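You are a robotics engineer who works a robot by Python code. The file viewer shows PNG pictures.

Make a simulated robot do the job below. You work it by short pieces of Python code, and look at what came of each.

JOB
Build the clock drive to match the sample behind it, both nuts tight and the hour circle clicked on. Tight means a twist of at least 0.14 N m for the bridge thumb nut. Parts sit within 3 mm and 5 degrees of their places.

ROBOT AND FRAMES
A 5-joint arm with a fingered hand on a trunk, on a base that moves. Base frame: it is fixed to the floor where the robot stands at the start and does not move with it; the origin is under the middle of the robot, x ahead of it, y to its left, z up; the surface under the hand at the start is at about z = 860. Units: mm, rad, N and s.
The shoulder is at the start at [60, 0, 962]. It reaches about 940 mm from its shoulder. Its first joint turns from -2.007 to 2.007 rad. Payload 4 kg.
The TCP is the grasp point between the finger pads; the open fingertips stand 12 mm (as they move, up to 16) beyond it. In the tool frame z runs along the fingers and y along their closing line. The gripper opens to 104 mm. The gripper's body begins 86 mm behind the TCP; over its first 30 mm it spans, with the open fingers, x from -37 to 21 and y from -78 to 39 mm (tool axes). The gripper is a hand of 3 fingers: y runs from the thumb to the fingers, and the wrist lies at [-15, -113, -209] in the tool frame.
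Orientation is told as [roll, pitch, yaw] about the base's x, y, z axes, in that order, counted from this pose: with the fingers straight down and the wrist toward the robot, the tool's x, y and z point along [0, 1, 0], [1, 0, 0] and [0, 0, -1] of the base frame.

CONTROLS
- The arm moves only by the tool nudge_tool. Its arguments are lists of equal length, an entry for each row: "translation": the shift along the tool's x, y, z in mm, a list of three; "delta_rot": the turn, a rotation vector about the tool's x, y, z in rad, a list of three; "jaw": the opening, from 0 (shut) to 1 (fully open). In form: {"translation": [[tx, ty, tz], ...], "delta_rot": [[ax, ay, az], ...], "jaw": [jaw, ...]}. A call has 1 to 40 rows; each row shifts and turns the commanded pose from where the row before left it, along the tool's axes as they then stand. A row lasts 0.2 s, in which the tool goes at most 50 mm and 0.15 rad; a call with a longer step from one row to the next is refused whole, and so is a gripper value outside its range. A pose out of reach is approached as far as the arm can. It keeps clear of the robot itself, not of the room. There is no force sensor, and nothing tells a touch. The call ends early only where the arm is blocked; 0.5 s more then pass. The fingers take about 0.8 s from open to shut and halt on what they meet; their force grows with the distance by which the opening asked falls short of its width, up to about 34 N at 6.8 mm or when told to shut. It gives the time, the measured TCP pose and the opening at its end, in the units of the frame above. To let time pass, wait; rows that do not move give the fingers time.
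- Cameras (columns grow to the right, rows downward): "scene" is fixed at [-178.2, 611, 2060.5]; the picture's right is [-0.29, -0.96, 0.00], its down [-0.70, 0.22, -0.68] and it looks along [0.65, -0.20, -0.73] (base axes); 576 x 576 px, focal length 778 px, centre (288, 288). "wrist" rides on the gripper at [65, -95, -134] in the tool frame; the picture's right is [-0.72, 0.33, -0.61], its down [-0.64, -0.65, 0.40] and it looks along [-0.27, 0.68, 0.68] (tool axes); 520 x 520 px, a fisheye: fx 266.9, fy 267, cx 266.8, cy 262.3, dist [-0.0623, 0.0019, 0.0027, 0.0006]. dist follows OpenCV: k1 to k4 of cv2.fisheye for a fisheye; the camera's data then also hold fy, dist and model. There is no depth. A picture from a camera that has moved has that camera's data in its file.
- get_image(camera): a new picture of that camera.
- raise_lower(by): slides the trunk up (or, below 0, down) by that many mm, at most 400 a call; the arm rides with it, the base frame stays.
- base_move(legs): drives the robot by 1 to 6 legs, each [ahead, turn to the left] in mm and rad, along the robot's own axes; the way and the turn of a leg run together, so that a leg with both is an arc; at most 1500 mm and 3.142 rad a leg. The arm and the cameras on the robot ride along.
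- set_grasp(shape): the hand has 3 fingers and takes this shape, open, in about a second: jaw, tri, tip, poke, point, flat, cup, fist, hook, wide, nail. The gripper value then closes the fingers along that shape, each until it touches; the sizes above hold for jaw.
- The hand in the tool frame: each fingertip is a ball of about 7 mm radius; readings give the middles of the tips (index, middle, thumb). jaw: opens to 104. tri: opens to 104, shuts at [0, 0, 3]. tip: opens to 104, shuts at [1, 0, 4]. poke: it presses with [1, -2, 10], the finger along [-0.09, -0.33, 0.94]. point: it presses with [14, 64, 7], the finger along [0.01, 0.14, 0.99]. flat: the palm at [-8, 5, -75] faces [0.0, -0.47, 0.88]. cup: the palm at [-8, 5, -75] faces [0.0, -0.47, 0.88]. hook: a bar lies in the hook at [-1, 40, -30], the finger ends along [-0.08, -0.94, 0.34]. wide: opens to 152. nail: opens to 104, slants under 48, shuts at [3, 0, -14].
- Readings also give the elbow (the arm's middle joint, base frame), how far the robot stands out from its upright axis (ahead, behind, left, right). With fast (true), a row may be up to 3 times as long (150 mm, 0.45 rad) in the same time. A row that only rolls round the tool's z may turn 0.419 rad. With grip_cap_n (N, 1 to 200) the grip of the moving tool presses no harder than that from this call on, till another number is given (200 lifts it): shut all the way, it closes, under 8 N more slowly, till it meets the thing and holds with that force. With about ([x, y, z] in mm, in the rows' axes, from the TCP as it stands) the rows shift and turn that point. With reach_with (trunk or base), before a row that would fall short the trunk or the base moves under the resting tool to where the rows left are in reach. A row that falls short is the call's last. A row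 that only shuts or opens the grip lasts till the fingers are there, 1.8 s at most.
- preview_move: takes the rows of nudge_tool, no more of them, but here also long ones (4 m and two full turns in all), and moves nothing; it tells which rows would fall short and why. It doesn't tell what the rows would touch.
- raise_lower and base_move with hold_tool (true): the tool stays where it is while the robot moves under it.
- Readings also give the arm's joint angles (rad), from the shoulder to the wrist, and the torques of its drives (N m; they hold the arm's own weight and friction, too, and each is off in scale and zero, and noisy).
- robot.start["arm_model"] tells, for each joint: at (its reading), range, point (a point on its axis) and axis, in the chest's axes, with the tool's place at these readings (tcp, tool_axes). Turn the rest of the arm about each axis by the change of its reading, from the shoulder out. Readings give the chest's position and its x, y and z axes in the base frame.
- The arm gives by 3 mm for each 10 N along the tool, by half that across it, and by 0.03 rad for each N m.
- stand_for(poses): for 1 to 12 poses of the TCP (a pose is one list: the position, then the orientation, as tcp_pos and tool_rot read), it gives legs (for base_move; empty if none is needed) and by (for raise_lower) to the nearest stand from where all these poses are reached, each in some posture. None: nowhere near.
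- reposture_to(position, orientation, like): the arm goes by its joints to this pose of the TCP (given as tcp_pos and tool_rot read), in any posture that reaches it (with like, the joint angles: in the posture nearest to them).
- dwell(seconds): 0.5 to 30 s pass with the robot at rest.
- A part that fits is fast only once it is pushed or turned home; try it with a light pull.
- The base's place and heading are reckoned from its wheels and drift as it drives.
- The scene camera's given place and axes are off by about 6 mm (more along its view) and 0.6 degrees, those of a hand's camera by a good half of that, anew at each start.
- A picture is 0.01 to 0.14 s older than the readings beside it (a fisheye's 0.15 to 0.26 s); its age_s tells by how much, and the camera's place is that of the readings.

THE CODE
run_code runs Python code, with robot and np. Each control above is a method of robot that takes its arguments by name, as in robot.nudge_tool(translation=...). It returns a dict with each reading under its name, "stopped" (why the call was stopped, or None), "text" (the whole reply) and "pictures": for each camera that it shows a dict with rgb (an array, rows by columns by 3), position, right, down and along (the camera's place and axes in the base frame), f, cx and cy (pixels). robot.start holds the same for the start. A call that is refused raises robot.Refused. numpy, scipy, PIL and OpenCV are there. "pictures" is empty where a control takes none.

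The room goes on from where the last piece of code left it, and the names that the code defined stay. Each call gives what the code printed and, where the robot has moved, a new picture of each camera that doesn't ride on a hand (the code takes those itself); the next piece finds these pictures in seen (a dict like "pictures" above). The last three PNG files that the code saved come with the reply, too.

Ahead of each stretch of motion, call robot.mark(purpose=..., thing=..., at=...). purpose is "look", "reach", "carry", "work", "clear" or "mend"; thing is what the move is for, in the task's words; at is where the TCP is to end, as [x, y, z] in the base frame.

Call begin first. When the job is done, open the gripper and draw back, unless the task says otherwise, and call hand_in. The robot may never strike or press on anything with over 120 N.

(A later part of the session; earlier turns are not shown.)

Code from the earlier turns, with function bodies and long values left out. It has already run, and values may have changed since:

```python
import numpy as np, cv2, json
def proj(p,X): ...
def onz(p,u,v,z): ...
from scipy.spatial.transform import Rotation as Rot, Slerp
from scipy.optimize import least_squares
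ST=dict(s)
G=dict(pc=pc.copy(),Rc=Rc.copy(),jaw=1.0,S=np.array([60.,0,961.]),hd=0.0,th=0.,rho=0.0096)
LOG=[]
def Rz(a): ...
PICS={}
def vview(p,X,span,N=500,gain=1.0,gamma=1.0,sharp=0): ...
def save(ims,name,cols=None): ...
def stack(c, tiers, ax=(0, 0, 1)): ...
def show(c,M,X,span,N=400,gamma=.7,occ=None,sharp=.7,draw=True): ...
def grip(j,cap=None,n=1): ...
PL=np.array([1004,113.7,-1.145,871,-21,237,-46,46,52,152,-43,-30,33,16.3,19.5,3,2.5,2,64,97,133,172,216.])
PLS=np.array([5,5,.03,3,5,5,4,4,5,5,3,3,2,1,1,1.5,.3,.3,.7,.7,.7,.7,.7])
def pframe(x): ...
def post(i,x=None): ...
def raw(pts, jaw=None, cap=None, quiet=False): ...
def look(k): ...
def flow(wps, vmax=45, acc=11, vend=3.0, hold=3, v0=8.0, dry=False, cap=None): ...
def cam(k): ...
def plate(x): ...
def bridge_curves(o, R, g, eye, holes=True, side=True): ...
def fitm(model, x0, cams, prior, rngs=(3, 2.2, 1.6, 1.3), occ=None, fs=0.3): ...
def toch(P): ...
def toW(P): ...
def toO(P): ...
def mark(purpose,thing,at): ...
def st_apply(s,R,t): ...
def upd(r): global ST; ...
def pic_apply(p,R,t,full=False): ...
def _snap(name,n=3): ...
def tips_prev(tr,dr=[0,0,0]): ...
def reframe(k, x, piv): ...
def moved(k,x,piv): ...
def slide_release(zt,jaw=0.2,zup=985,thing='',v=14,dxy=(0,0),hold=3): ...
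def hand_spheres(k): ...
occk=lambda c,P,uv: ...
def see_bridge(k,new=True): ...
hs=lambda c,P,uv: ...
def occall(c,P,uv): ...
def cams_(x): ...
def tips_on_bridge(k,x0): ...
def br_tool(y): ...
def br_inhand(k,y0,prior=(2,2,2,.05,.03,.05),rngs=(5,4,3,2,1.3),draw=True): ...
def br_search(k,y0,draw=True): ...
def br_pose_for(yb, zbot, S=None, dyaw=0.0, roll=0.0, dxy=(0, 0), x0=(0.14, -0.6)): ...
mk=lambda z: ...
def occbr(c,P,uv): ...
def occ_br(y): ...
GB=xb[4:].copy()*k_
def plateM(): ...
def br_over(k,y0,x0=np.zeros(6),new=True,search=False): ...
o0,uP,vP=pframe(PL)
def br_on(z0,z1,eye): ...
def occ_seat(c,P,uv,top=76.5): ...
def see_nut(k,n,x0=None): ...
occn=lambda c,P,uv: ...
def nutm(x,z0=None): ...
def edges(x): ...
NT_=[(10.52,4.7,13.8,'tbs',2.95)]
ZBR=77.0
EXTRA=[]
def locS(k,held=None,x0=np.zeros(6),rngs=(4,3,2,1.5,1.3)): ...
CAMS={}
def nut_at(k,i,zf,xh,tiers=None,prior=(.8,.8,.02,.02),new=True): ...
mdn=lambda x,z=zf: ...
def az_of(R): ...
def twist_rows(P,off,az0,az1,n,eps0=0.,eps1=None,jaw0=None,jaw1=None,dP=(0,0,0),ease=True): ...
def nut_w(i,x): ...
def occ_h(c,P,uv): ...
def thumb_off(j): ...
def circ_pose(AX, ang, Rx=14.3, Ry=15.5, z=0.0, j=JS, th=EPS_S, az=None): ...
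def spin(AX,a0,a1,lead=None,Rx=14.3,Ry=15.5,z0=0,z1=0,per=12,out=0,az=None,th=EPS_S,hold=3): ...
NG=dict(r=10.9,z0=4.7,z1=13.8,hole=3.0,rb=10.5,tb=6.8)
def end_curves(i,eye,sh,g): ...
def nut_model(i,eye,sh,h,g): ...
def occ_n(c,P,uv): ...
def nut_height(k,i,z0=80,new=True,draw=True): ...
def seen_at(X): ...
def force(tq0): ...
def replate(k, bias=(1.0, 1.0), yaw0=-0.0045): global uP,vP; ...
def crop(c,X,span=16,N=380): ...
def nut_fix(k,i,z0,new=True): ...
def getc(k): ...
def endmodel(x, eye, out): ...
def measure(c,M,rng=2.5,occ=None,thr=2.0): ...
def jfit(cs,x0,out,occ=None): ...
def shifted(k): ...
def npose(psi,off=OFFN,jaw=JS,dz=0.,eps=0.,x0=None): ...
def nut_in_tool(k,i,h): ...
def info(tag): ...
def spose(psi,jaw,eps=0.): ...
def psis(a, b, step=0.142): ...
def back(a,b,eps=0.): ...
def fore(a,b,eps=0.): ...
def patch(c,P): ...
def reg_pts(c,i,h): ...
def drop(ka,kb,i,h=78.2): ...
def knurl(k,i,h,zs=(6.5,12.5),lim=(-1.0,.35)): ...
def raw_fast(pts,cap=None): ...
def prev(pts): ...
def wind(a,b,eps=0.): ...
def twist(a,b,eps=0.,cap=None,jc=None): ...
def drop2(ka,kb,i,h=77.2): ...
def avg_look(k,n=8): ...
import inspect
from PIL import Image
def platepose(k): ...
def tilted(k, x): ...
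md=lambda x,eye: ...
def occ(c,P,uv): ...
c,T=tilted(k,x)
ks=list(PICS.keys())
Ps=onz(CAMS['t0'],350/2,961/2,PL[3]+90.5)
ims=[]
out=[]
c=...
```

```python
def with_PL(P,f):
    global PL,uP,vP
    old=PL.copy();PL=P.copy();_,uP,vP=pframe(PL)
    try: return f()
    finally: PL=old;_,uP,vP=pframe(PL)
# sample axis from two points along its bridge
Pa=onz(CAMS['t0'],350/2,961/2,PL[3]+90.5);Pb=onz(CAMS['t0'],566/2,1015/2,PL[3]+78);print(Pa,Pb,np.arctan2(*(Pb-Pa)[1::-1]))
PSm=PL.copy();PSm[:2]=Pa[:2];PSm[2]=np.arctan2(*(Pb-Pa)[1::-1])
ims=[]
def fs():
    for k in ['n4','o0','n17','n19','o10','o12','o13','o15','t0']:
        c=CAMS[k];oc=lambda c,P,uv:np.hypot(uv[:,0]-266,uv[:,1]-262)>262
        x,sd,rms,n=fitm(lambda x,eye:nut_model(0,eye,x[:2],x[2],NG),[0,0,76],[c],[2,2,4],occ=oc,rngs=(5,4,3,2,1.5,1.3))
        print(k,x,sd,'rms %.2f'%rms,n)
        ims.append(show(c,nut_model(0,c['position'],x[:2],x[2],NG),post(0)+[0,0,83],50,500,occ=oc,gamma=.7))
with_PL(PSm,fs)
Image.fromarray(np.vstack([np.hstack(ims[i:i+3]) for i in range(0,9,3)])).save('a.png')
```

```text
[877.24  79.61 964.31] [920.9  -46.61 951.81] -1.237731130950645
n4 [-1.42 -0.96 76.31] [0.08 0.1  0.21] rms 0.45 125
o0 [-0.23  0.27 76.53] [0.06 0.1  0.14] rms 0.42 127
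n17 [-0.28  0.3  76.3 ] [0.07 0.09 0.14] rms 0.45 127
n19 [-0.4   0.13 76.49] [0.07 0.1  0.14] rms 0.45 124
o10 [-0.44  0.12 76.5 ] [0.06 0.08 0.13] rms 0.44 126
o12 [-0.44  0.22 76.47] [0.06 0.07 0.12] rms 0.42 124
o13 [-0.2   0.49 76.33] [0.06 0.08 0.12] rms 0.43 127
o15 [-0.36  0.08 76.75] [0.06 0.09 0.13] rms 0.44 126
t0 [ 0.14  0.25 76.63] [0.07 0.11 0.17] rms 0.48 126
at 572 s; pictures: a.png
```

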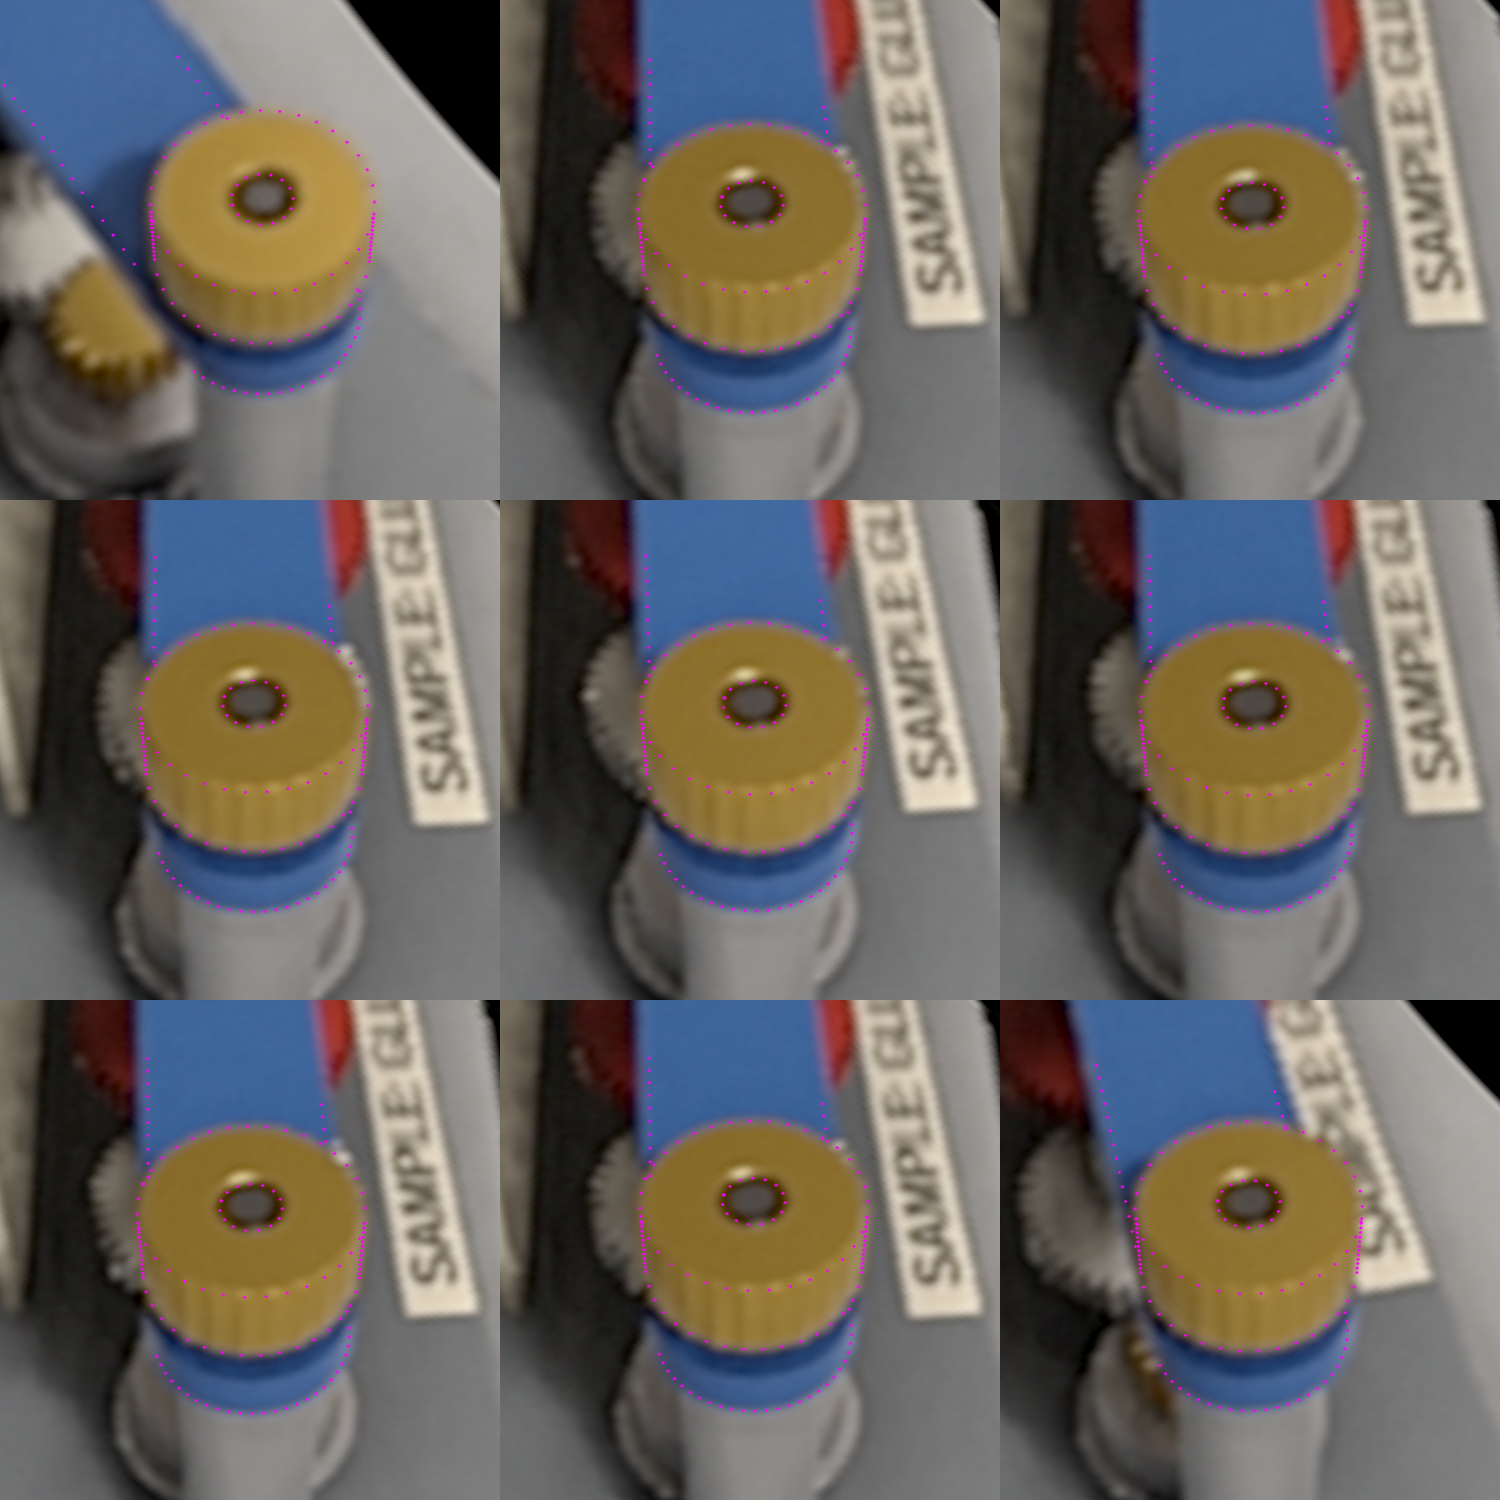

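```python
for a,b in (('o10','o12'),('o12','o13'),('o13','o14'),('o14','o15'),('o15','t0')):
    drop2(a,b,0,76.8)
ims=[]
for k in ['o10','o12','o13','o14','o15','t0']:
    c=CAMS[k];x,sd,rms,n=fitm(lambda x,eye:nut_model(0,eye,x[:2],x[2],NG),[0,0,76.5],[c],[1,1,4],occ=occ_n,rngs=(4,3,2,1.5,1.3))
    v=vview(c,post(0)+[x[0],x[1],x[2]+13.8],14,400,gamma=.8,sharp=1.0);ims.append(v['rgb'])
    d=np.array(c['position'])-post(0)-[0,0,88];print(k,'elev',np.degrees(np.arcsin(d[2]/np.linalg.norm(d))),np.linalg.norm(d))
for k in ['o0','n19']:
    v=vview(CAMS[k],np.r_[PSm[:2]+[-.3,.2],PL[3]+76.5+13.8],14,400,gamma=.8,sharp=1.0);ims.append(v['rgb'])
Image.fromarray(np.vstack([np.hstack(ims[i:i+4]) for i in range(0,len(ims),4)])).save('a.png')
ims=[]
for k in ['o10','o12','o13','o14','o15','t0']:
    v=vview(CAMS[k],post(0)+[0,0,80],30,530,gamma=.55,sharp=1.0);ims.append(v['rgb'])
Image.fromarray(np.vstack([np.hstack(ims[i:i+3]) for i in range(0,len(ims),3)])).save('b.png')
```

```text
o10 o12 drop by top edge 0.50, front rim 0.50, collar 0.03
o12 o13 drop by top edge 0.02, front rim 0.00, collar 0.46
o13 o14 drop by top edge 0.52, front rim 0.52, collar 0.20
o14 o15 drop by top edge 0.04, front rim -0.36, collar 0.05
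o15 t0 drop by top edge -0.52, front rim -0.50, collar -0.01
o10 elev 34.0859135261856 180.32677593303907
o12 elev 33.74479212898014 180.32643506935185
o13 elev 33.345259509388065 179.14583734765418
o14 elev 33.64140187549458 179.89049313672558
o15 elev 33.29349920855622 179.49783289059258
t0 elev 37.97140676870829 179.62121205811442
at 572 s; pictures: a.png, b.png
```

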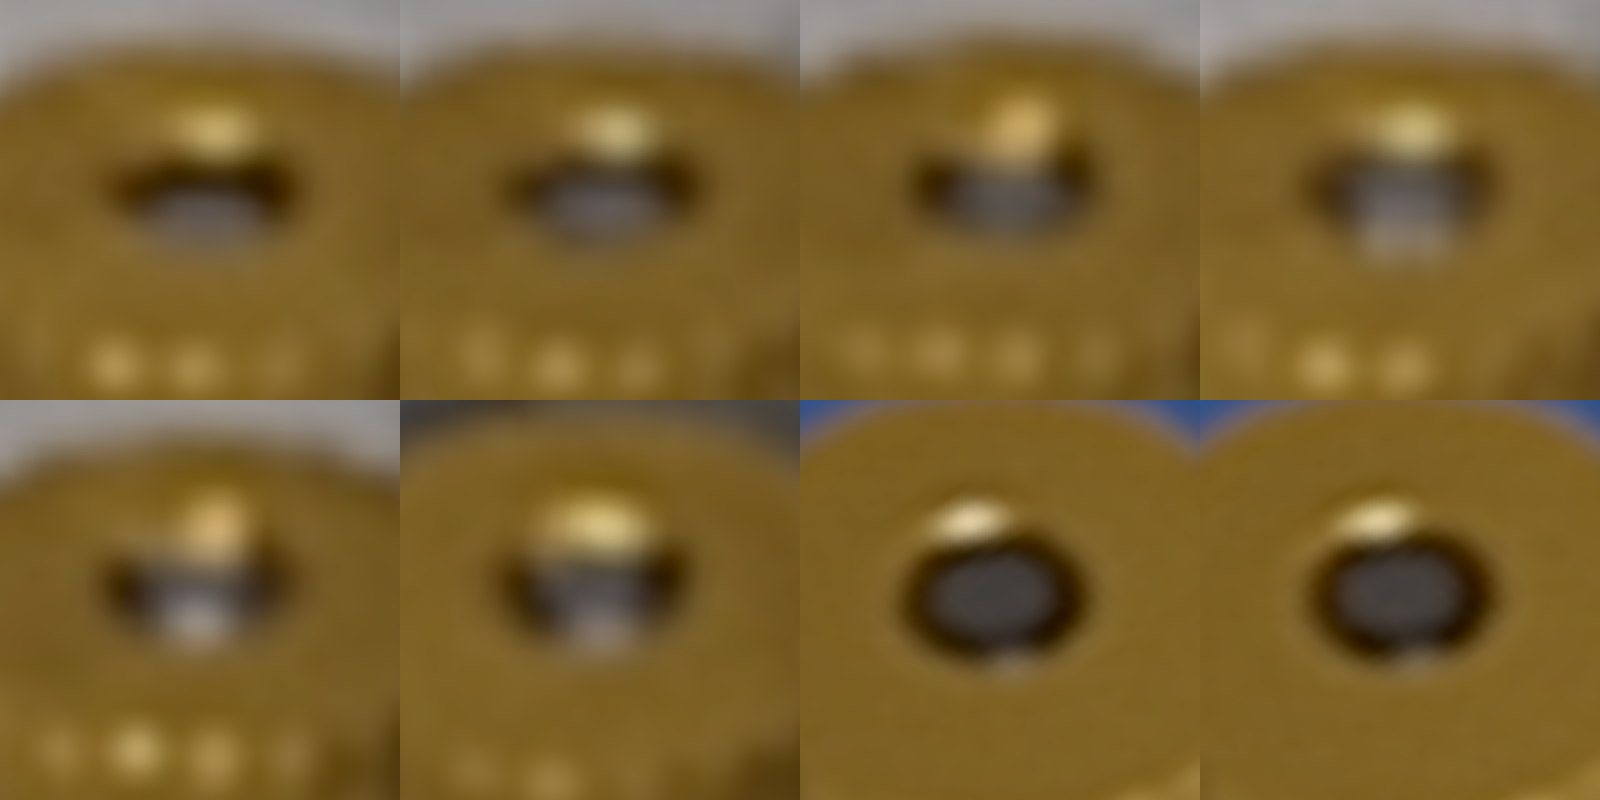

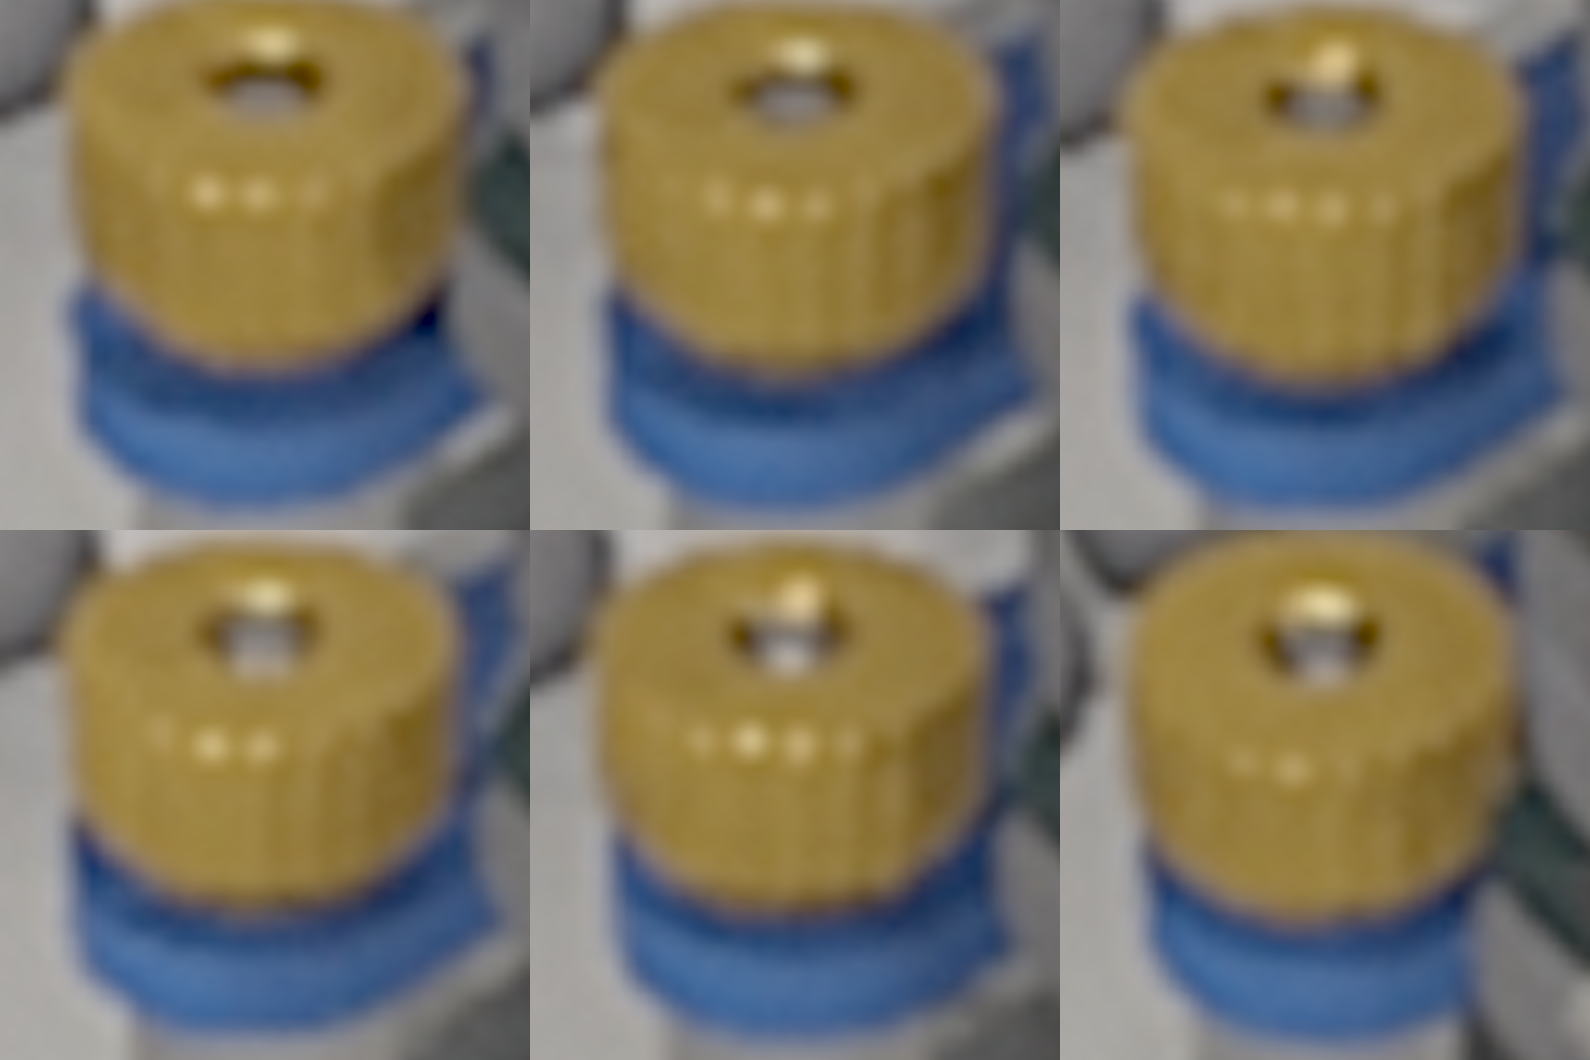

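```python
p0=G['pc'].copy();R_=G['Rc'];ex=np.r_[R_[:2,0],0];ex/=np.linalg.norm(ex);ey=np.r_[R_[:2,1],0];ey/=np.linalg.norm(ey)
AXc=np.array([986.8,110.8,PL[3]+86.9]);OFFN=np.array([.2,.8,3.5]);JO,JC=.30,.10;CX=[0.,0.];CY=[0.,0.]
AZ0=np.arctan2(*(AXc-G['S'])[1::-1])-.019
tg=npose(28,OFFN,JO);hov=[tg[0],tg[1],tg[2]+21,tg[3],tg[4],.6]
mark('mend','bridge thumb nut',hov[:3])
rows=[[*(p0+a*ex+b*ey+[0,0,z]),G['th'],G['rho'],j] for a,b,z,j in ((2.5,1,0,.05),(6,2,.5,.05),(10,3.5,2,.05),(13.5,4.5,6,.08),(15,5,12,.14),(14,4.5,18,.25))]
l=np.array(rows[-1]);h_=np.array(hov)
for s in (.2,.5,.8,1,1,1): rows.append(list(l+(h_-l)*s))
raw(rows,cap=26);info('clear')
r=upd(robot.set_grasp(shape='tip'));G['jaw']=1.
raw([G['pc']],quiet=True,cap=10)
look('u20');k='u20'
M=plate(PL)+EXTRA
def occ(c,P,uv): return occ_seat(c,P,uv,ZBR)|((uv[:,0]>375)&(uv[:,1]>195)&(uv[:,1]<330+(uv[:,0]-375)*1.1))
x,sd,rms,n=fitm(md,[-7,-6,.042,0,0,0],lambda x:[tilted(k,x)[0]],[5,5,.03,.02,.003,1],occ=occ,rngs=(5,4,3,2,1.5,1.3));print(x[[0,1,5]],np.degrees(x[2:5]),rms,n)
c,T=tilted(k,x);print(T(post(0)),T(post(5)))
save([show(c,md(x,c['position'])+nut_model(0,c['position'],[0,0],76.1,NG),post(0)+uP*40+[0,0,40],260,1000,occ=occ)],'a.png')
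```

```text
Traceback (most recent call last):
  File "code251", line 9, in <module>
    raw(rows,cap=26);info('clear')
    ~~~^^^^^^^^^^^^^
  File "code43", line 7, in raw
    r=upd(robot.nudge_tool(translation=T,delta_rot=D,jaw=[float(x[5]) for x in P],**kw))
          ~~~~~~~~~~~~~~~~^^^^^^^^^^^^^^^^^^^^^^^^^^^^^^^^^^^^^^^^^^^^^^^^^^^^^^^^^^^^^
Refused: row 8 steps farther than a row can; nothing moved
at 572 s; pictures: scene
```

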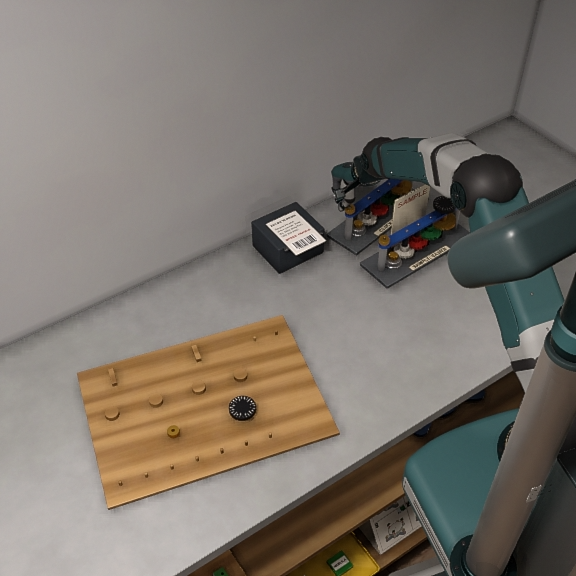

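```python
rows=rows[:6]
for s in (.15,.38,.62,.85,1): rows.append(list(l+(h_-l)*s))
raw(rows,cap=26);info('clear')
r=upd(robot.set_grasp(shape='tip'));G['jaw']=1.
look('u20');k='u20'
M=plate(PL)+EXTRA
md=lambda x,eye:M+bridge_curves(post(0)+[0,0,ZBR]-uP*.4,Rz(PL[2]),GB,eye)
def occ(c,P,uv): return occ_seat(c,P,uv,ZBR)|((uv[:,0]>375)&(uv[:,1]>195)&(uv[:,1]<330+(uv[:,0]-375)*1.1))
x,sd,rms,n=fitm(md,[-7,-6,.042,0,0,0],lambda x:[tilted(k,x)[0]],[5,5,.03,.02,.003,1],occ=occ,rngs=(5,4,3,2,1.5,1.3));print(x[[0,1,5]],np.degrees(x[2:5]),rms,n)
c,T=tilted(k,x);print(T(post(0)),T(post(5)))
save([show(c,md(x,c['position'])+nut_model(0,c['position'],[0,0],76.1,NG),post(0)+uP*40+[0,0,40],260,1000,occ=occ)],'a.png')
```

```text
t 574.5 tcp [984.09, 111.64, 984.8] err [-1.4  0.3 -0.2] rot err [-0. -3.  1.] w 60.3 chest z 1136.0 tq [0.54, -23.14, -0.25, -6.13, -0.1, -0.82, 0.03]
clear tips [[5.9, 37.5, 3.6], [-11.1, 38.0, 3.7], [0.2, -37.9, 3.2]] tq [0.54, -23.14, -0.25, -6.13, -0.1, -0.82, 0.03] err [-1.4  0.3 -0.2]
[-5.38 -4.9  -0.4 ] [ 2.13 -0.14 -0.06] 0.407353646449256 267
[990.06 113.31 873.31] [1094.67  -75.56  873.55]
at 575 s; pictures: scene, a.png
```

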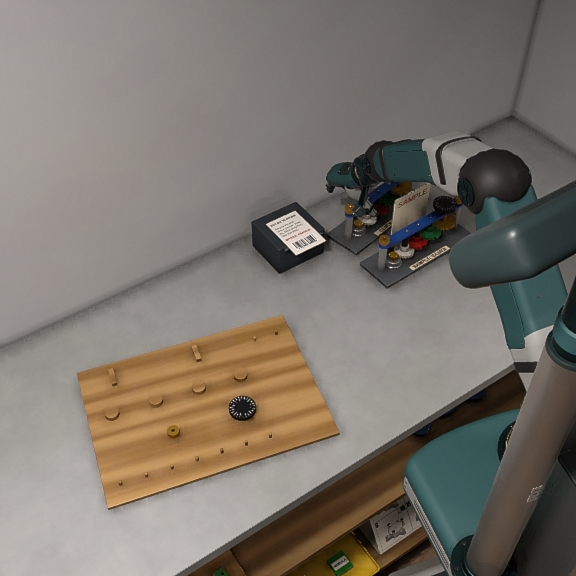

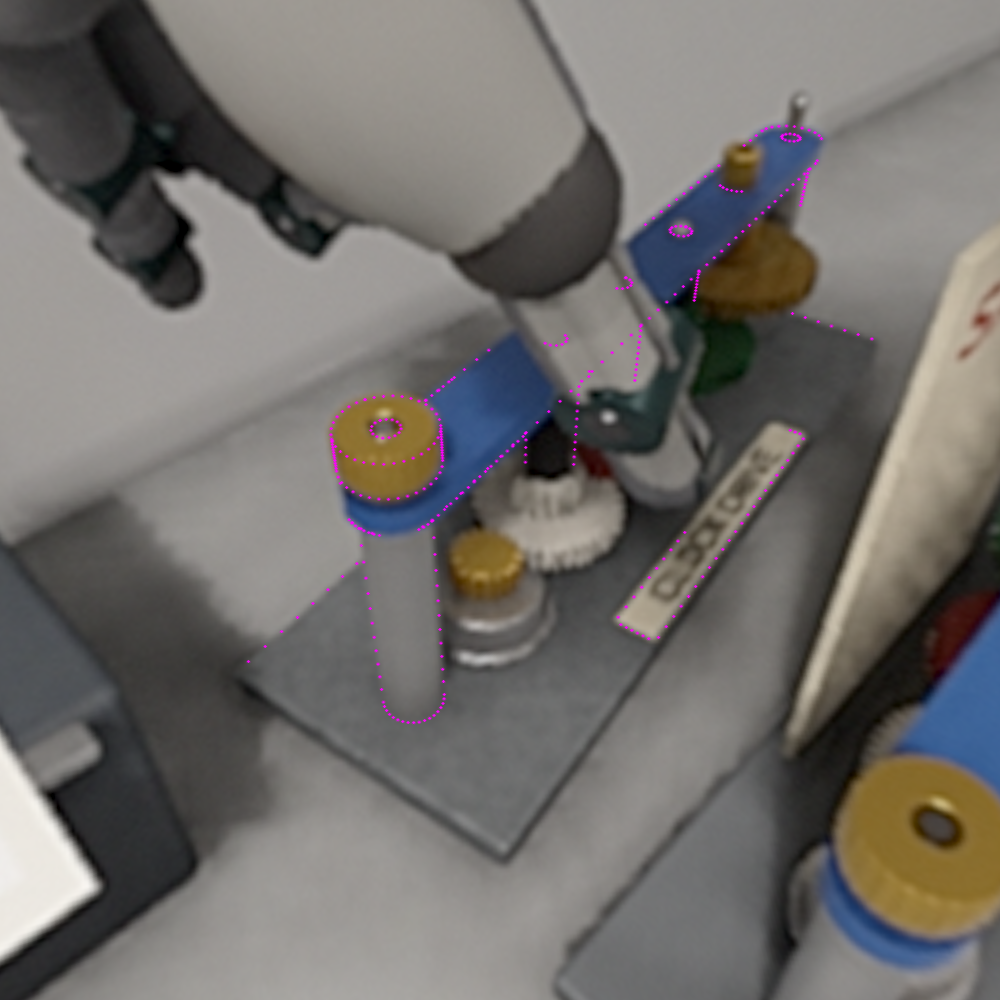

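```python
PL_old=PL.copy();Pn=T(post(0));PL[:2]=Pn[:2];PL[2]+=x[2];_,uP,vP=pframe(PL)
print([type(e) for e in EXTRA],len(EXTRA))
replate('u20');h,im=nut_height('u20',0,76.1,new=False,draw=False)
A,h=nut_fix('u20',0,76.1,new=False)
AXc=np.array([A[0],A[1],PL[3]+87.2]);print(AXc)
tg=npose(28,OFFN,JO);mark('reach','bridge thumb nut',tg[:3])
flow([[tg[0],tg[1],tg[2]+11,tg[3],tg[4],.42],tg],vmax=8,v0=3,acc=3,vend=2,hold=3,cap=10)
info('open');h,im=nut_height('u21',0,76.1);e=nut_in_tool('u21',0,h)
```

```text
[] 0
u20 plate fit [ 0.68  0.93 -0.43] [ 0.34  2.37 -1.03] rms 0.41 267 true-cmd [ 0.35  1.61 -0.63]
plate moves by [ 0.65 -0.63] yaw deg -0.24092378685502283
u20 plate fit [ 1.22  0.27 -0.39] [-3.61  2.73 -1.28] rms 0.41 267 true-cmd [ 0.92  0.99 -0.57]
u20 nut foot over plate 76.26 shift [0.22 0.01] sd [0.14 0.09 0.17] rms 0.43 141
u20 nut foot over plate 76.26 shift [0.22 0.01] sd [0.14 0.09 0.17] rms 0.43 141
axis in commanded frame [-0.77 -1.03 88.55]
[989.94 111.65 961.01]
t 577.5 tcp [987.37, 113.67, 962.7] err [-1.3  1.5 -1.6] rot err [ 1. -4. -2.] w 31.1 chest z 1136.0 tq [0.76, -23.55, -0.38, -6.27, -0.12, -0.88, -0.02]
open tips [[-0.1, 23.0, 4.2], [-9.2, -3.9, -46.6], [0.4, -24.2, 3.0]] tq [0.76, -23.55, -0.38, -6.27, -0.12, -0.88, -0.02] err [-1.3  1.5 -1.6]
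u21 plate fit [ 2.74  0.67 -0.34] [-3.57 -0.61  1.11] rms 0.40 300 true-cmd [ 2.13  1.16 -1.45]
u21 nut foot over plate 76.16 shift [0.62 0.23] sd [0.15 0.09 0.16] rms 0.42 97
nut middle in tool [0.79 0.2  3.68]
at 577 s; pictures: scene, a.png
```

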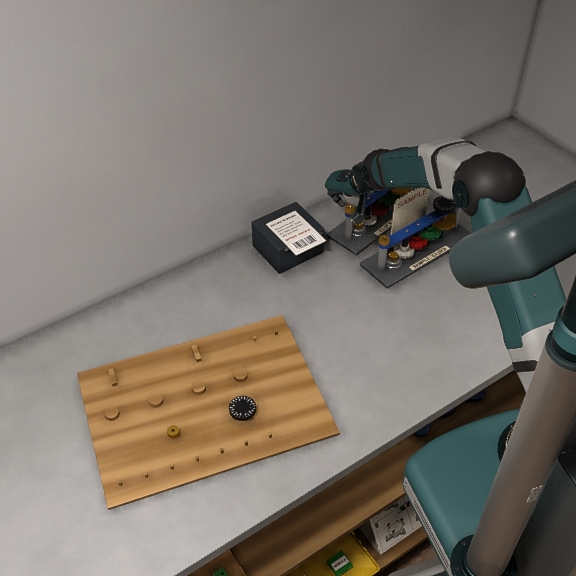

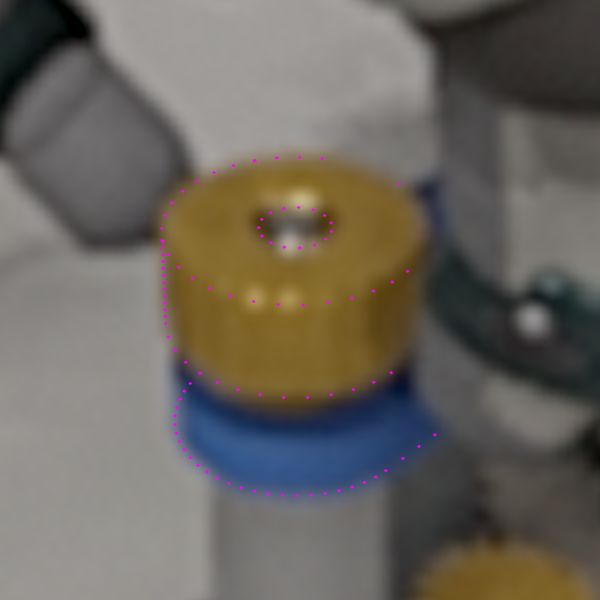

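```python
AM=robot.start['arm_model'];print(AM)
```

```text
{'at': [0.58835, 0.50492, 0.0, 0.6709, 0.0, 1.32017, 0.0096], 'range': [[-1.95477, 1.95477], [-0.31416, 2.70526], [0.0, 0.0], [0.03491, 2.56563], [0.0, 0.0], [-2.00713, 2.00713], [-3.00197, 3.00197]], 'point': [[60.0, 0.0, -99.9], [60.0, 0.0, 0.1], [100.9, -27.3, 89.2], [223.7, -109.2, 279.0], [298.9, -159.4, 357.2], [484.0, -282.9, 450.0], [519.1, -306.3, 394.1]], 'axis': [[0.0, 0.0, -1.0], [0.5549, 0.8319, 0.0], [0.0, 0.0, 0.0], [0.5549, 0.8319, 0.0], [0.0, 0.0, 0.0], [0.5549, 0.8319, 0.0], [0.5007, -0.334, -0.7986]], 'slides': [False, False, False, False, False, False, False], 'tcp': [587.1, -333.1, 240.9], 'tool_axes': [[0.5612, 0.8276, 0.0057], [0.8277, -0.5612, 0.0], [0.0032, 0.0047, -1.0]]}
at 577 s; pictures: none, as the robot has not moved
```

```python
JI=[0,1,3,5,6]
def fk(q):
    R=np.eye(3);t=np.zeros(3);ax=[];pt=[];Rs=[]
    for j in JI:
        a=R@np.array(AM['axis'][j]);a/=np.linalg.norm(a);p=R@np.array(AM['point'][j])+t
        Q=Rot.from_rotvec(a*(q[j]-AM['at'][j])).as_matrix();R=Q@R;t=Q@(t-p)+p;ax.append(a);pt.append(p);Rs.append(R.copy())
    return np.array(ax),np.array(pt),Rs,R@np.array(AM['tcp'])+t,R@np.array(AM['tool_axes']).T
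def feats(q,dq,j):
    ax,pt,Rs,tcp,Rt=fk(q);f=[1.,np.tanh(dq[JI[j]]/.002)]
    for l in range(max(j,1),5):
        if j>0: f+=list(np.cross(Rs[l].T,[0,0,1.])@ax[j])
    return np.array(f)
Q=np.array([L_['joint angles'] for L_ in LOG]);TQ=np.array([L_['joint torques'] for L_ in LOG]);DQ=np.vstack([Q[:1]*0,np.diff(Q,axis=0)]);TT=np.array([L_['time_s'] for L_ in LOG])
for i in range(1,len(DQ)):
    DQ[i]=np.where(np.abs(DQ[i])<.0015,DQ[i-1],DQ[i])
free=np.array([L_['gripper_width']>27.5 for L_ in LOG])&~((TT>425)&(TT<441))
print(len(LOG),free.sum())
GM=[]
for j in range(5):
    F=np.array([feats(q,d,j) for q,d in zip(Q[free],DQ[free])]);y=TQ[free,JI[j]];w=np.where(TT[free]>400,2.,1.);sc=[.2,.4,.15,.06,.03][j]
    r=least_squares(lambda b:np.r_[(F@b-y)*w/sc,b*1e-2],np.linalg.lstsq(F,y,rcond=1e-6)[0],loss='soft_l1');GM.append(r.x);e=F@r.x-y
    print(JI[j]+1,'const %.2f fric %.3f'%tuple(r.x[:2]),'mad %.3f'%(1.48*np.median(np.abs(e))),'recent %.3f'%(1.48*np.median(np.abs(e[TT[free]>400]))))
def wrench(L_,dq=None,P=(0,0,3.5),tq=None):
    # force on the hand (tool axes) at tool point P and the twist about the vertical (positive: resists a clockwise turn)
    q=np.array(L_['joint angles']);dq=np.zeros(7) if dq is None else dq;ax,pt,Rs,tcp,Rt=fk(q);X=tcp+Rt@np.array(P,float)
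    d=(np.array(L_['joint torques']) if tq is None else tq)[JI]-np.array([feats(q,dq,j)@GM[j] for j in range(5)])
    A=-np.c_[np.cross(ax,(X-pt)/1000),ax[:,2]];w=1/np.array([.2,.5,.2,.06,.025])
    s=np.linalg.lstsq(A*w[:,None],d*w,rcond=None)[0];C=np.linalg.inv((A*w[:,None]).T@(A*w[:,None]))
    return Rt.T@s[:3],s[3],s[:3],np.sqrt(C[3,3])
for i,L_ in enumerate(LOG):
    if TT[i]>405:
        f,m,fw,sd=wrench(L_,DQ[i]);print(round(TT[i],1),L_['shape'],L_['gripper_width'],'q7 %.2f'%Q[i,6],'F',f.round(1),'M %.3f +-%.3f'%(m,sd),'thumb',L_['fingertips'][2])
```

```text
295 81
1 const 0.75 fric 0.044 mad 0.155 recent 0.212
2 const 1.93 fric -0.003 mad 0.316 recent 0.290
4 const 8.83 fric -0.019 mad 0.172 recent 0.153
6 const -7.27 fric 0.001 mad 0.051 recent 0.051
7 const -0.12 fric -0.001 mad 0.024 recent 0.024
405.5 jaw 34.5 q7 -0.00 F [0.6 0.2 0.1] M 0.033 +-0.036 thumb [0.1, -24.5, 2.3]
406.4 jaw 19.9 q7 -0.00 F [ 0.7 -0.4 -1.1] M -0.007 +-0.036 thumb [0.0, -15.2, 2.8]
407.2 jaw 18.2 q7 -0.00 F [-0.2 -1.  -1.8] M 0.000 +-0.036 thumb [0.0, -15.2, 2.8]
411.5 jaw 16.0 q7 -0.00 F [ 0.  -0.2  0.1] M -0.038 +-0.032 thumb [0.2, -15.0, 3.9]
412.8 jaw 15.9 q7 -0.00 F [0.1 0.1 0.2] M 0.019 +-0.032 thumb [0.2, -15.0, 3.9]
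414.5 jaw 14.6 q7 -0.00 F [-0.3  0.4  0.5] M 0.014 +-0.032 thumb [0.2, -15.0, 3.9]
416.2 jaw 14.4 q7 -0.00 F [0.2 0.1 0.5] M -0.004 +-0.032 thumb [0.2, -15.0, 3.9]
417.9 jaw 15.3 q7 -0.00 F [-0.8  1.2 -2.8] M 0.019 +-0.032 thumb [0.2, -15.0, 3.9]
419.8 jaw 15.0 q7 0.37 F [-0.7  0.3 -1.7] M 0.032 +-0.033 thumb [0.2, -16.2, 3.1]
421.0 jaw 30.5 q7 0.38 F [ 0.1 -0.3 -0.2] M 0.016 +-0.033 thumb [0.2, -23.9, 3.2]
422.5 jaw 30.5 q7 0.00 F [ 0.   0.1 -0. ] M 0.022 +-0.034 thumb [0.2, -23.9, 3.2]
427.8 jaw 30.2 q7 0.00 F [-3.2 -1.3 -0. ] M 0.011 +-0.034 thumb [-2.5, -24.3, 3.0]
433.7 jaw 31.3 q7 -0.01 F [-3.5 -0.7 -0.1] M 0.021 +-0.034 thumb [-2.5, -24.3, 3.0]
434.8 jaw 30.8 q7 0.00 F [-0.8 -2.4 -0.7] M -0.059 +-0.034 thumb [4.3, -24.7, 3.7]
435.9 jaw 31.0 q7 0.01 F [ 5.5 -5.2 -1.3] M -0.088 +-0.034 thumb [3.5, -24.2, 3.2]
437.2 jaw 29.4 q7 -0.00 F [-3.5  2.3 -0. ] M 0.071 +-0.034 thumb [-10.5, -17.8, 1.0]
438.3 jaw 27.8 q7 -0.00 F [-7.1 13.9 -4.5] M -0.018 +-0.034 thumb [1.8, -15.0, 2.2]
439.2 jaw 32.4 q7 -0.01 F [-9.6 15.5 -9.3] M 0.144 +-0.034 thumb [-2.9, -24.0, 2.6]
442.6 jaw 31.0 q7 0.00 F [-0.3 -0.4 -0.1] M 0.005 +-0.034 thumb [-0.4, -24.2, 2.7]
444.2 jaw 30.6 q7 -0.00 F [-0.2  0.2  0.1] M -0.001 +-0.034 thumb [-0.4, -24.2, 2.7]
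446.3 jaw 30.6 q7 -0.58 F [ 0.3  0.2 -0.1] M 0.032 +-0.034 thumb [-0.4, -24.2, 2.7]
447.0 jaw 28.0 q7 -0.58 F [ 0.5 -2.  -0.6] M -0.024 +-0.034 thumb [1.1, -14.9, 1.3]
447.7 jaw 19.8 q7 -0.58 F [ 1.3 -1.3 -1.2] M -0.043 +-0.034 thumb [0.9, -14.7, 1.4]
448.9 jaw 17.9 q7 -0.12 F [ 2.1 -1.1 -0.4] M 0.042 +-0.032 thumb [0.3, -14.3, 2.6]
450.1 jaw 17.2 q7 0.33 F [ 1.3 -3.3  0.9] M 0.065 +-0.033 thumb [0.4, -15.0, 2.7]
450.7 jaw 17.2 q7 0.33 F [ 1.9 -2.8  1.5] M 0.031 +-0.033 thumb [0.4, -15.0, 2.7]
453.1 jaw 28.4 q7 -0.70 F [-0.1 -0.2 -0.1] M -0.024 +-0.036 thumb [-0.7, -21.6, 3.2]
456.0 jaw 18.3 q7 0.43 F [1.4 1.4 0.6] M 0.025 +-0.033 thumb [1.0, -13.4, 1.6]
459.2 jaw 28.1 q7 -0.70 F [-0.4 -0.3  0.3] M -0.020 +-0.036 thumb [0.5, -20.8, 3.0]
461.8 jaw 16.8 q7 0.42 F [0.1 1.6 0.1] M 0.034 +-0.033 thumb [1.1, -14.5, 1.6]
464.9 jaw 28.6 q7 -0.70 F [-0.2  0.2  0.7] M 0.039 +-0.036 thumb [-0.1, -22.7, 3.3]
467.6 jaw 16.9 q7 0.43 F [-0.5  3.5  0.3] M 0.149 +-0.033 thumb [-0.1, -15.0, 1.6]
470.7 jaw 29.3 q7 -0.69 F [-0.3 -0.1  0.1] M -0.035 +-0.036 thumb [-0.1, -22.0, 2.9]
473.5 jaw 16.4 q7 0.43 F [3.2 4.7 1.5] M 0.123 +-0.033 thumb [0.8, -14.0, 1.3]
476.8 jaw 28.7 q7 -0.58 F [0.1 0.3 0. ] M 0.064 +-0.034 thumb [0.3, -21.6, 3.6]
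477.2 jaw 28.7 q7 -0.58 F [0.  0.1 0. ] M 0.005 +-0.034 thumb [0.3, -21.6, 3.6]
478.7 jaw 16.8 q7 -0.58 F [0.8 0.3 0.2] M -0.064 +-0.034 thumb [0.7, -14.5, 3.1]
479.9 jaw 16.6 q7 -0.49 F [ 0.8  0.5 -1. ] M 0.023 +-0.034 thumb [0.7, -14.5, 3.1]
480.8 jaw 16.3 q7 -0.39 F [ 0.9  0.8 -1. ] M -0.040 +-0.033 thumb [1.1, -15.1, 3.4]
481.7 jaw 16.5 q7 -0.29 F [ 1.4 -0.1  0.2] M -0.027 +-0.033 thumb [1.1, -15.1, 3.4]
482.6 jaw 16.6 q7 -0.20 F [ 0.5 -0.5  0.1] M -0.073 +-0.032 thumb [1.1, -15.1, 3.4]
483.9 jaw 14.9 q7 -0.20 F [ 2.3 -1.6  0.4] M 0.070 +-0.032 thumb [1.1, -13.1, 2.1]
484.8 jaw 14.9 q7 -0.11 F [ 3.3 -1.1 -0.6] M 0.059 +-0.032 thumb [1.1, -13.1, 2.1]
485.7 jaw 14.9 q7 -0.02 F [3.8 0.  2. ] M 0.013 +-0.032 thumb [1.1, -13.1, 2.1]
486.6 jaw 14.3 q7 0.07 F [ 4.5 -0.2  2.3] M 0.065 +-0.032 thumb [1.1, -13.1, 2.1]
487.5 jaw 14.3 q7 0.16 F [ 4.7 -1.4  2.2] M 0.063 +-0.032 thumb [0.5, -12.7, 1.7]
489.1 jaw 28.0 q7 0.17 F [0.1 0.2 0.4] M 0.003 +-0.032 thumb [0.0, -21.2, 2.8]
490.3 jaw 72.3 q7 -0.27 F [-0.1 -0.5 -0.5] M 0.015 +-0.033 thumb [0.0, -43.9, 2.9]
491.2 tip 93.6 q7 -0.26 F [ 0.  -0.  -0.1] M -0.002 +-0.033 thumb [0.1, -59.0, 1.5]
493.3 tip 30.0 q7 -0.58 F [ 0.  -0.4 -0.6] M -0.012 +-0.034 thumb [-0.5, -24.4, 3.3]
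494.5 tip 31.5 q7 -0.89 F [-0.2 -0.8 -0.9] M -0.017 +-0.040 thumb [-0.5, -24.4, 3.3]
498.5 tip 16.4 q7 0.85 F [-1.9  1.4  0.7] M -0.042 +-0.039 thumb [0.0, -15.5, 3.2]
501.5 tip 31.7 q7 -0.89 F [-0.1 -0.6 -0.9] M -0.067 +-0.040 thumb [0.0, -23.9, 3.5]
505.6 tip 16.5 q7 0.86 F [-1.   0.4 -0. ] M -0.029 +-0.039 thumb [-0.2, -15.5, 3.6]
508.6 tip 29.7 q7 -0.90 F [-0.2 -0.   1. ] M -0.093 +-0.040 thumb [-0.2, -23.5, 2.6]
512.9 tip 15.4 q7 0.86 F [-3.6  1.3 -1.2] M 0.066 +-0.039 thumb [0.2, -15.5, 3.1]
515.6 tip 33.3 q7 -0.59 F [ 0.3  0.2 -0.4] M -0.002 +-0.035 thumb [-0.9, -24.2, 3.1]
516.0 tip 33.3 q7 -0.59 F [-0.2  0.1  0.2] M 0.048 +-0.034 thumb [-0.9, -24.2, 3.1]
517.2 tip 33.3 q7 -0.89 F [-0.1  0.4  1. ] M 0.047 +-0.040 thumb [-0.9, -24.2, 3.1]
521.4 tip 18.2 q7 0.86 F [-2.4  0.1 -1.8] M 0.106 +-0.039 thumb [-1.2, -14.8, 2.6]
524.3 tip 32.3 q7 -0.89 F [ 0.2  0.4 -0.1] M 0.095 +-0.040 thumb [0.5, -24.1, 3.4]
528.6 tip 17.8 q7 0.86 F [-0.9  0.9  0.8] M 0.005 +-0.039 thumb [0.3, -16.3, 3.5]
531.3 tip 31.3 q7 -0.59 F [0.6 0.5 0.4] M 0.022 +-0.035 thumb [-0.6, -22.4, 2.6]
531.8 tip 31.3 q7 -0.59 F [0.1 0.1 0.1] M 0.020 +-0.035 thumb [-0.6, -22.4, 2.6]
533.1 tip 31.3 q7 -0.89 F [ 0.1 -0.2 -0.3] M -0.075 +-0.039 thumb [-0.6, -22.4, 2.6]
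537.3 tip 19.3 q7 0.86 F [-0.8  1.   1.3] M 0.063 +-0.039 thumb [0.6, -14.9, 2.7]
540.1 tip 32.4 q7 -0.89 F [-0.1  0.1  0.2] M -0.007 +-0.040 thumb [0.5, -23.6, 2.6]
544.4 tip 19.1 q7 0.86 F [-1.3  1.4  1.7] M 0.019 +-0.039 thumb [0.6, -15.2, 1.1]
547.1 tip 32.5 q7 -0.59 F [0.2 0.8 0.3] M -0.020 +-0.035 thumb [-0.5, -23.3, 3.0]
547.5 tip 32.5 q7 -0.59 F [ 0.  -0.1 -0.4] M -0.005 +-0.034 thumb [-0.5, -23.3, 3.0]
548.8 tip 32.5 q7 -0.89 F [-0.   1.1  1.4] M 0.029 +-0.040 thumb [-0.5, -23.3, 3.0]
553.1 tip 20.0 q7 0.86 F [0.8 2.7 1.7] M 0.061 +-0.039 thumb [0.0, -14.8, 2.2]
555.9 tip 30.8 q7 -0.89 F [-0.1  0.4  0.8] M 0.020 +-0.040 thumb [-0.3, -24.4, 2.7]
559.9 tip 16.4 q7 0.86 F [ 1.3  3.6 -0.2] M 0.130 +-0.039 thumb [-0.6, -15.9, 2.7]
562.7 tip 34.4 q7 -0.59 F [-0.7 -0.1  0.3] M 0.016 +-0.034 thumb [0.1, -23.2, 3.6]
563.2 tip 34.4 q7 -0.59 F [ 0.2  0.1 -0.1] M 0.073 +-0.034 thumb [0.1, -23.2, 3.6]
564.9 tip 59.9 q7 -0.41 F [ 0.4 -0.4 -0.6] M -0.063 +-0.033 thumb [-0.6, -39.3, 3.1]
565.8 jaw 95.6 q7 -0.41 F [ 0.1 -0.6 -0.5] M 0.007 +-0.033 thumb [0.1, -59.1, 1.2]
568.1 jaw 31.5 q7 -0.41 F [-0.1 -0.1 -0.1] M -0.027 +-0.033 thumb [0.2, -24.5, 2.9]
569.0 jaw 21.9 q7 -0.41 F [ 0.6 -2.  -0.7] M -0.026 +-0.033 thumb [0.9, -13.7, 2.8]
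569.7 jaw 16.5 q7 -0.41 F [ 1.6 -2.9 -1.3] M -0.048 +-0.033 thumb [0.9, -13.7, 2.8]
571.8 jaw 6.4 q7 -0.07 F [ 4.8  6.1 -0.5] M 0.013 +-0.032 thumb [10.0, 0.2, -0.7]
574.5 jaw 60.3 q7 -0.58 F [-0.4 -0.1 -0.2] M 0.048 +-0.035 thumb [0.2, -37.9, 3.2]
575.4 tip 100.7 q7 -0.58 F [ 0.3  0.  -0. ] M 0.046 +-0.035 thumb [-0.2, -59.3, 1.8]
577.5 tip 31.1 q7 -0.58 F [ 0.1 -0.1 -0.1] M 0.007 +-0.035 thumb [0.4, -24.2, 3.0]
at 577 s; pictures: none, as the robot has not moved
```

```python
def feel(tag='',n=1):
    out=[]
    for i in range(n):
        if i: raw([G['pc']],quiet=True)
        f,m,fw,sd=wrench(ST);out.append([*f,m]);t=ST['fingertips']
        print(tag,'t %.1f'%ST['time_s'],'F',f.round(1),'M %.3f'%m,'index',t[0],'thumb',t[2],'w',ST['gripper_width'])
    return np.mean(out,0)
mark('work','bridge thumb nut',npose(-28)[:3])
grip(JC,cap=12);feel('grip')
ps=28
for nx in (12,-4,-20):
    raw([spose(p,JC) for p in np.linspace(ps,nx,4)[1:]],quiet=True);ps=nx
    w=feel('psi %d'%ps);look('v%d'%(100+ps))
    if np.hypot(*w[:2])>5 or ST['fingertips'][2][0]<-3.5 or w[3]>.24: break
ks=['u21']+['v%d'%(100+p) for p in (12,-4,-20) if p>=ps]
for k in ks[1:]: locS(k)
save([cv2.resize(crop(CAMS[k],post(0)+[0,0,84],44),(450,450)) for k in ks],'a.png')
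```

```text
grip t 578.8 w 18.0 [[1.1, 14.1, 4.0], [-9.0, -4.6, -53.8], [0.1, -16.8, 3.6]]
grip t 578.8 F [-1.3  0.2  1.8] M -0.002 index [1.1, 14.1, 4.0] thumb [0.1, -16.8, 3.6] w 18.0
psi 12 t 580.5 F [-0.1 -1.   2.5] M -0.016 index [0.2, 14.1, 4.8] thumb [-0.2, -18.1, 3.3] w 17.4
psi -4 t 581.5 F [-0.9 -2.5  2.1] M 0.031 index [0.2, 14.1, 4.8] thumb [-0.2, -18.1, 3.3] w 17.5
psi -20 t 582.5 F [-2.4 -1.3  1. ] M 0.006 index [0.5, 13.6, 4.0] thumb [-2.3, -16.4, 3.4] w 17.3
v112 plate fit [ 2.97  1.49 -1.09] [-2.18 -1.5   2.14] rms 0.40 250 true-cmd [ 1.93  1.12 -1.62]
v96 plate fit [ 1.78  1.92 -0.85] [ 5.38 -7.21 -3.29] rms 0.36 141 true-cmd [ 1.99  0.72 -0.63]
v80 plate fit [-2.39 12.32  4.99] [ 18.92 -43.55   3.58] rms 0.48 74 true-cmd [-3.73  6.03  6.9 ]
at 583 s; pictures: scene, a.png
```

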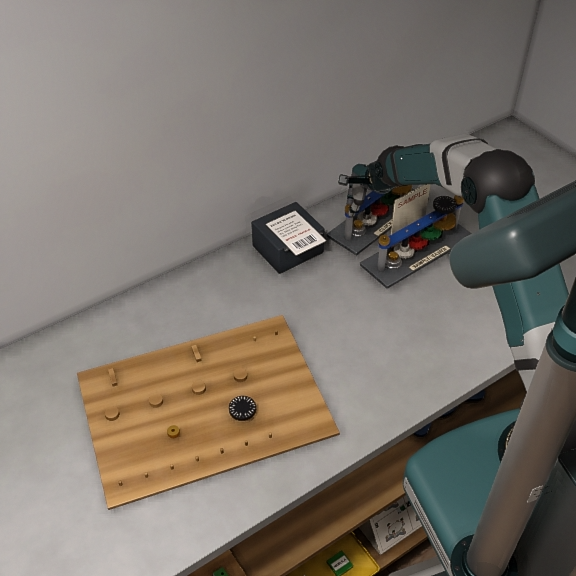

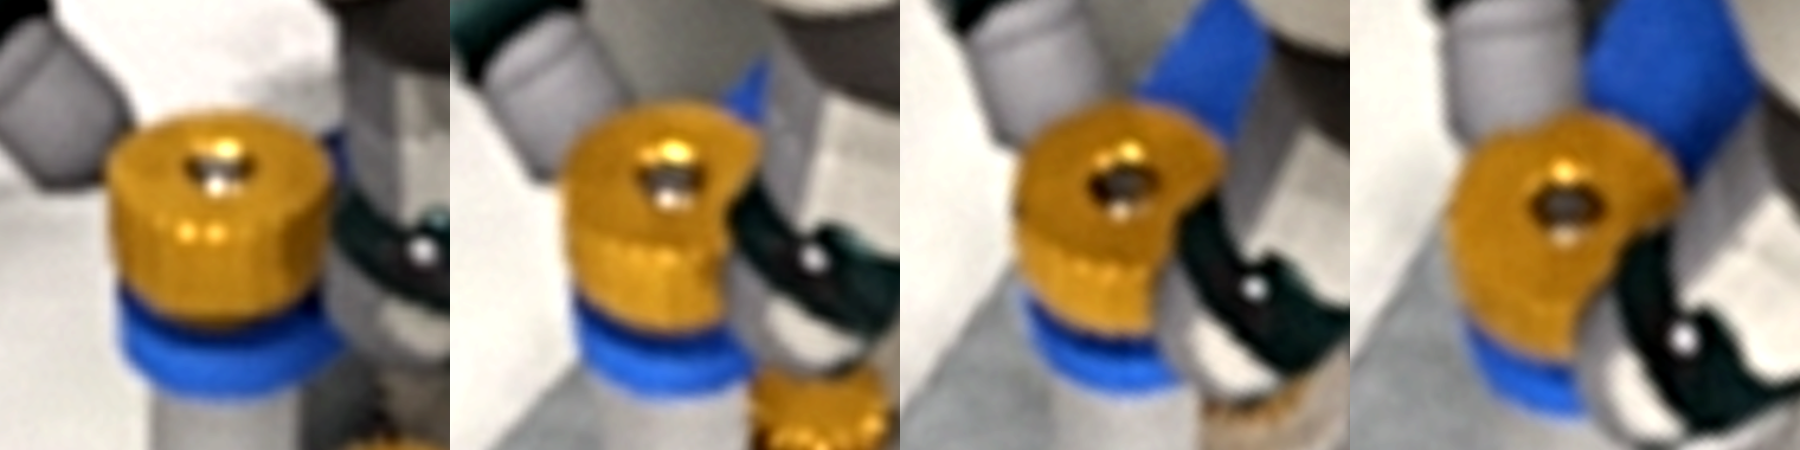

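```python
raw([spose(p,JC) for p in np.linspace(ps,-38,4)[1:]],quiet=True);ps=-38
w=feel('psi %d'%ps,2)
```

```text
Traceback (most recent call last):
  File "code257", line 1, in <module>
    raw([spose(p,JC) for p in np.linspace(ps,-38,4)[1:]],quiet=True);ps=-38
    ~~~^^^^^^^^^^^^^^^^^^^^^^^^^^^^^^^^^^^^^^^^^^^^^^^^^^^^^^^^^^^^^
  File "code43", line 7, in raw
    r=upd(robot.nudge_tool(translation=T,delta_rot=D,jaw=[float(x[5]) for x in P],**kw))
          ~~~~~~~~~~~~~~~~^^^^^^^^^^^^^^^^^^^^^^^^^^^^^^^^^^^^^^^^^^^^^^^^^^^^^^^^^^^^^
Refused: row 3 steps farther than a row can; nothing moved
at 583 s; pictures: scene
```

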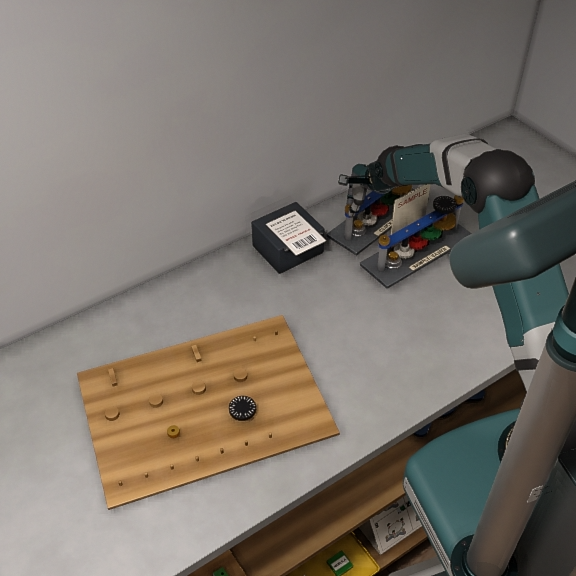

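```python
raw([spose(p,JC) for p in psis(ps,-38)],quiet=True);ps=-38
w=feel('psi %d'%ps,2)
```

```text
psi -38 t 583.8 F [-2.3  0.2  1.1] M 0.004 index [0.9, 15.4, 3.9] thumb [0.2, -16.9, 2.9] w 17.7
psi -38 t 584.1 F [-2.2  1.1  1.8] M 0.051 index [0.9, 15.4, 3.9] thumb [0.2, -16.9, 2.9] w 17.7
at 584 s; pictures: scene
```

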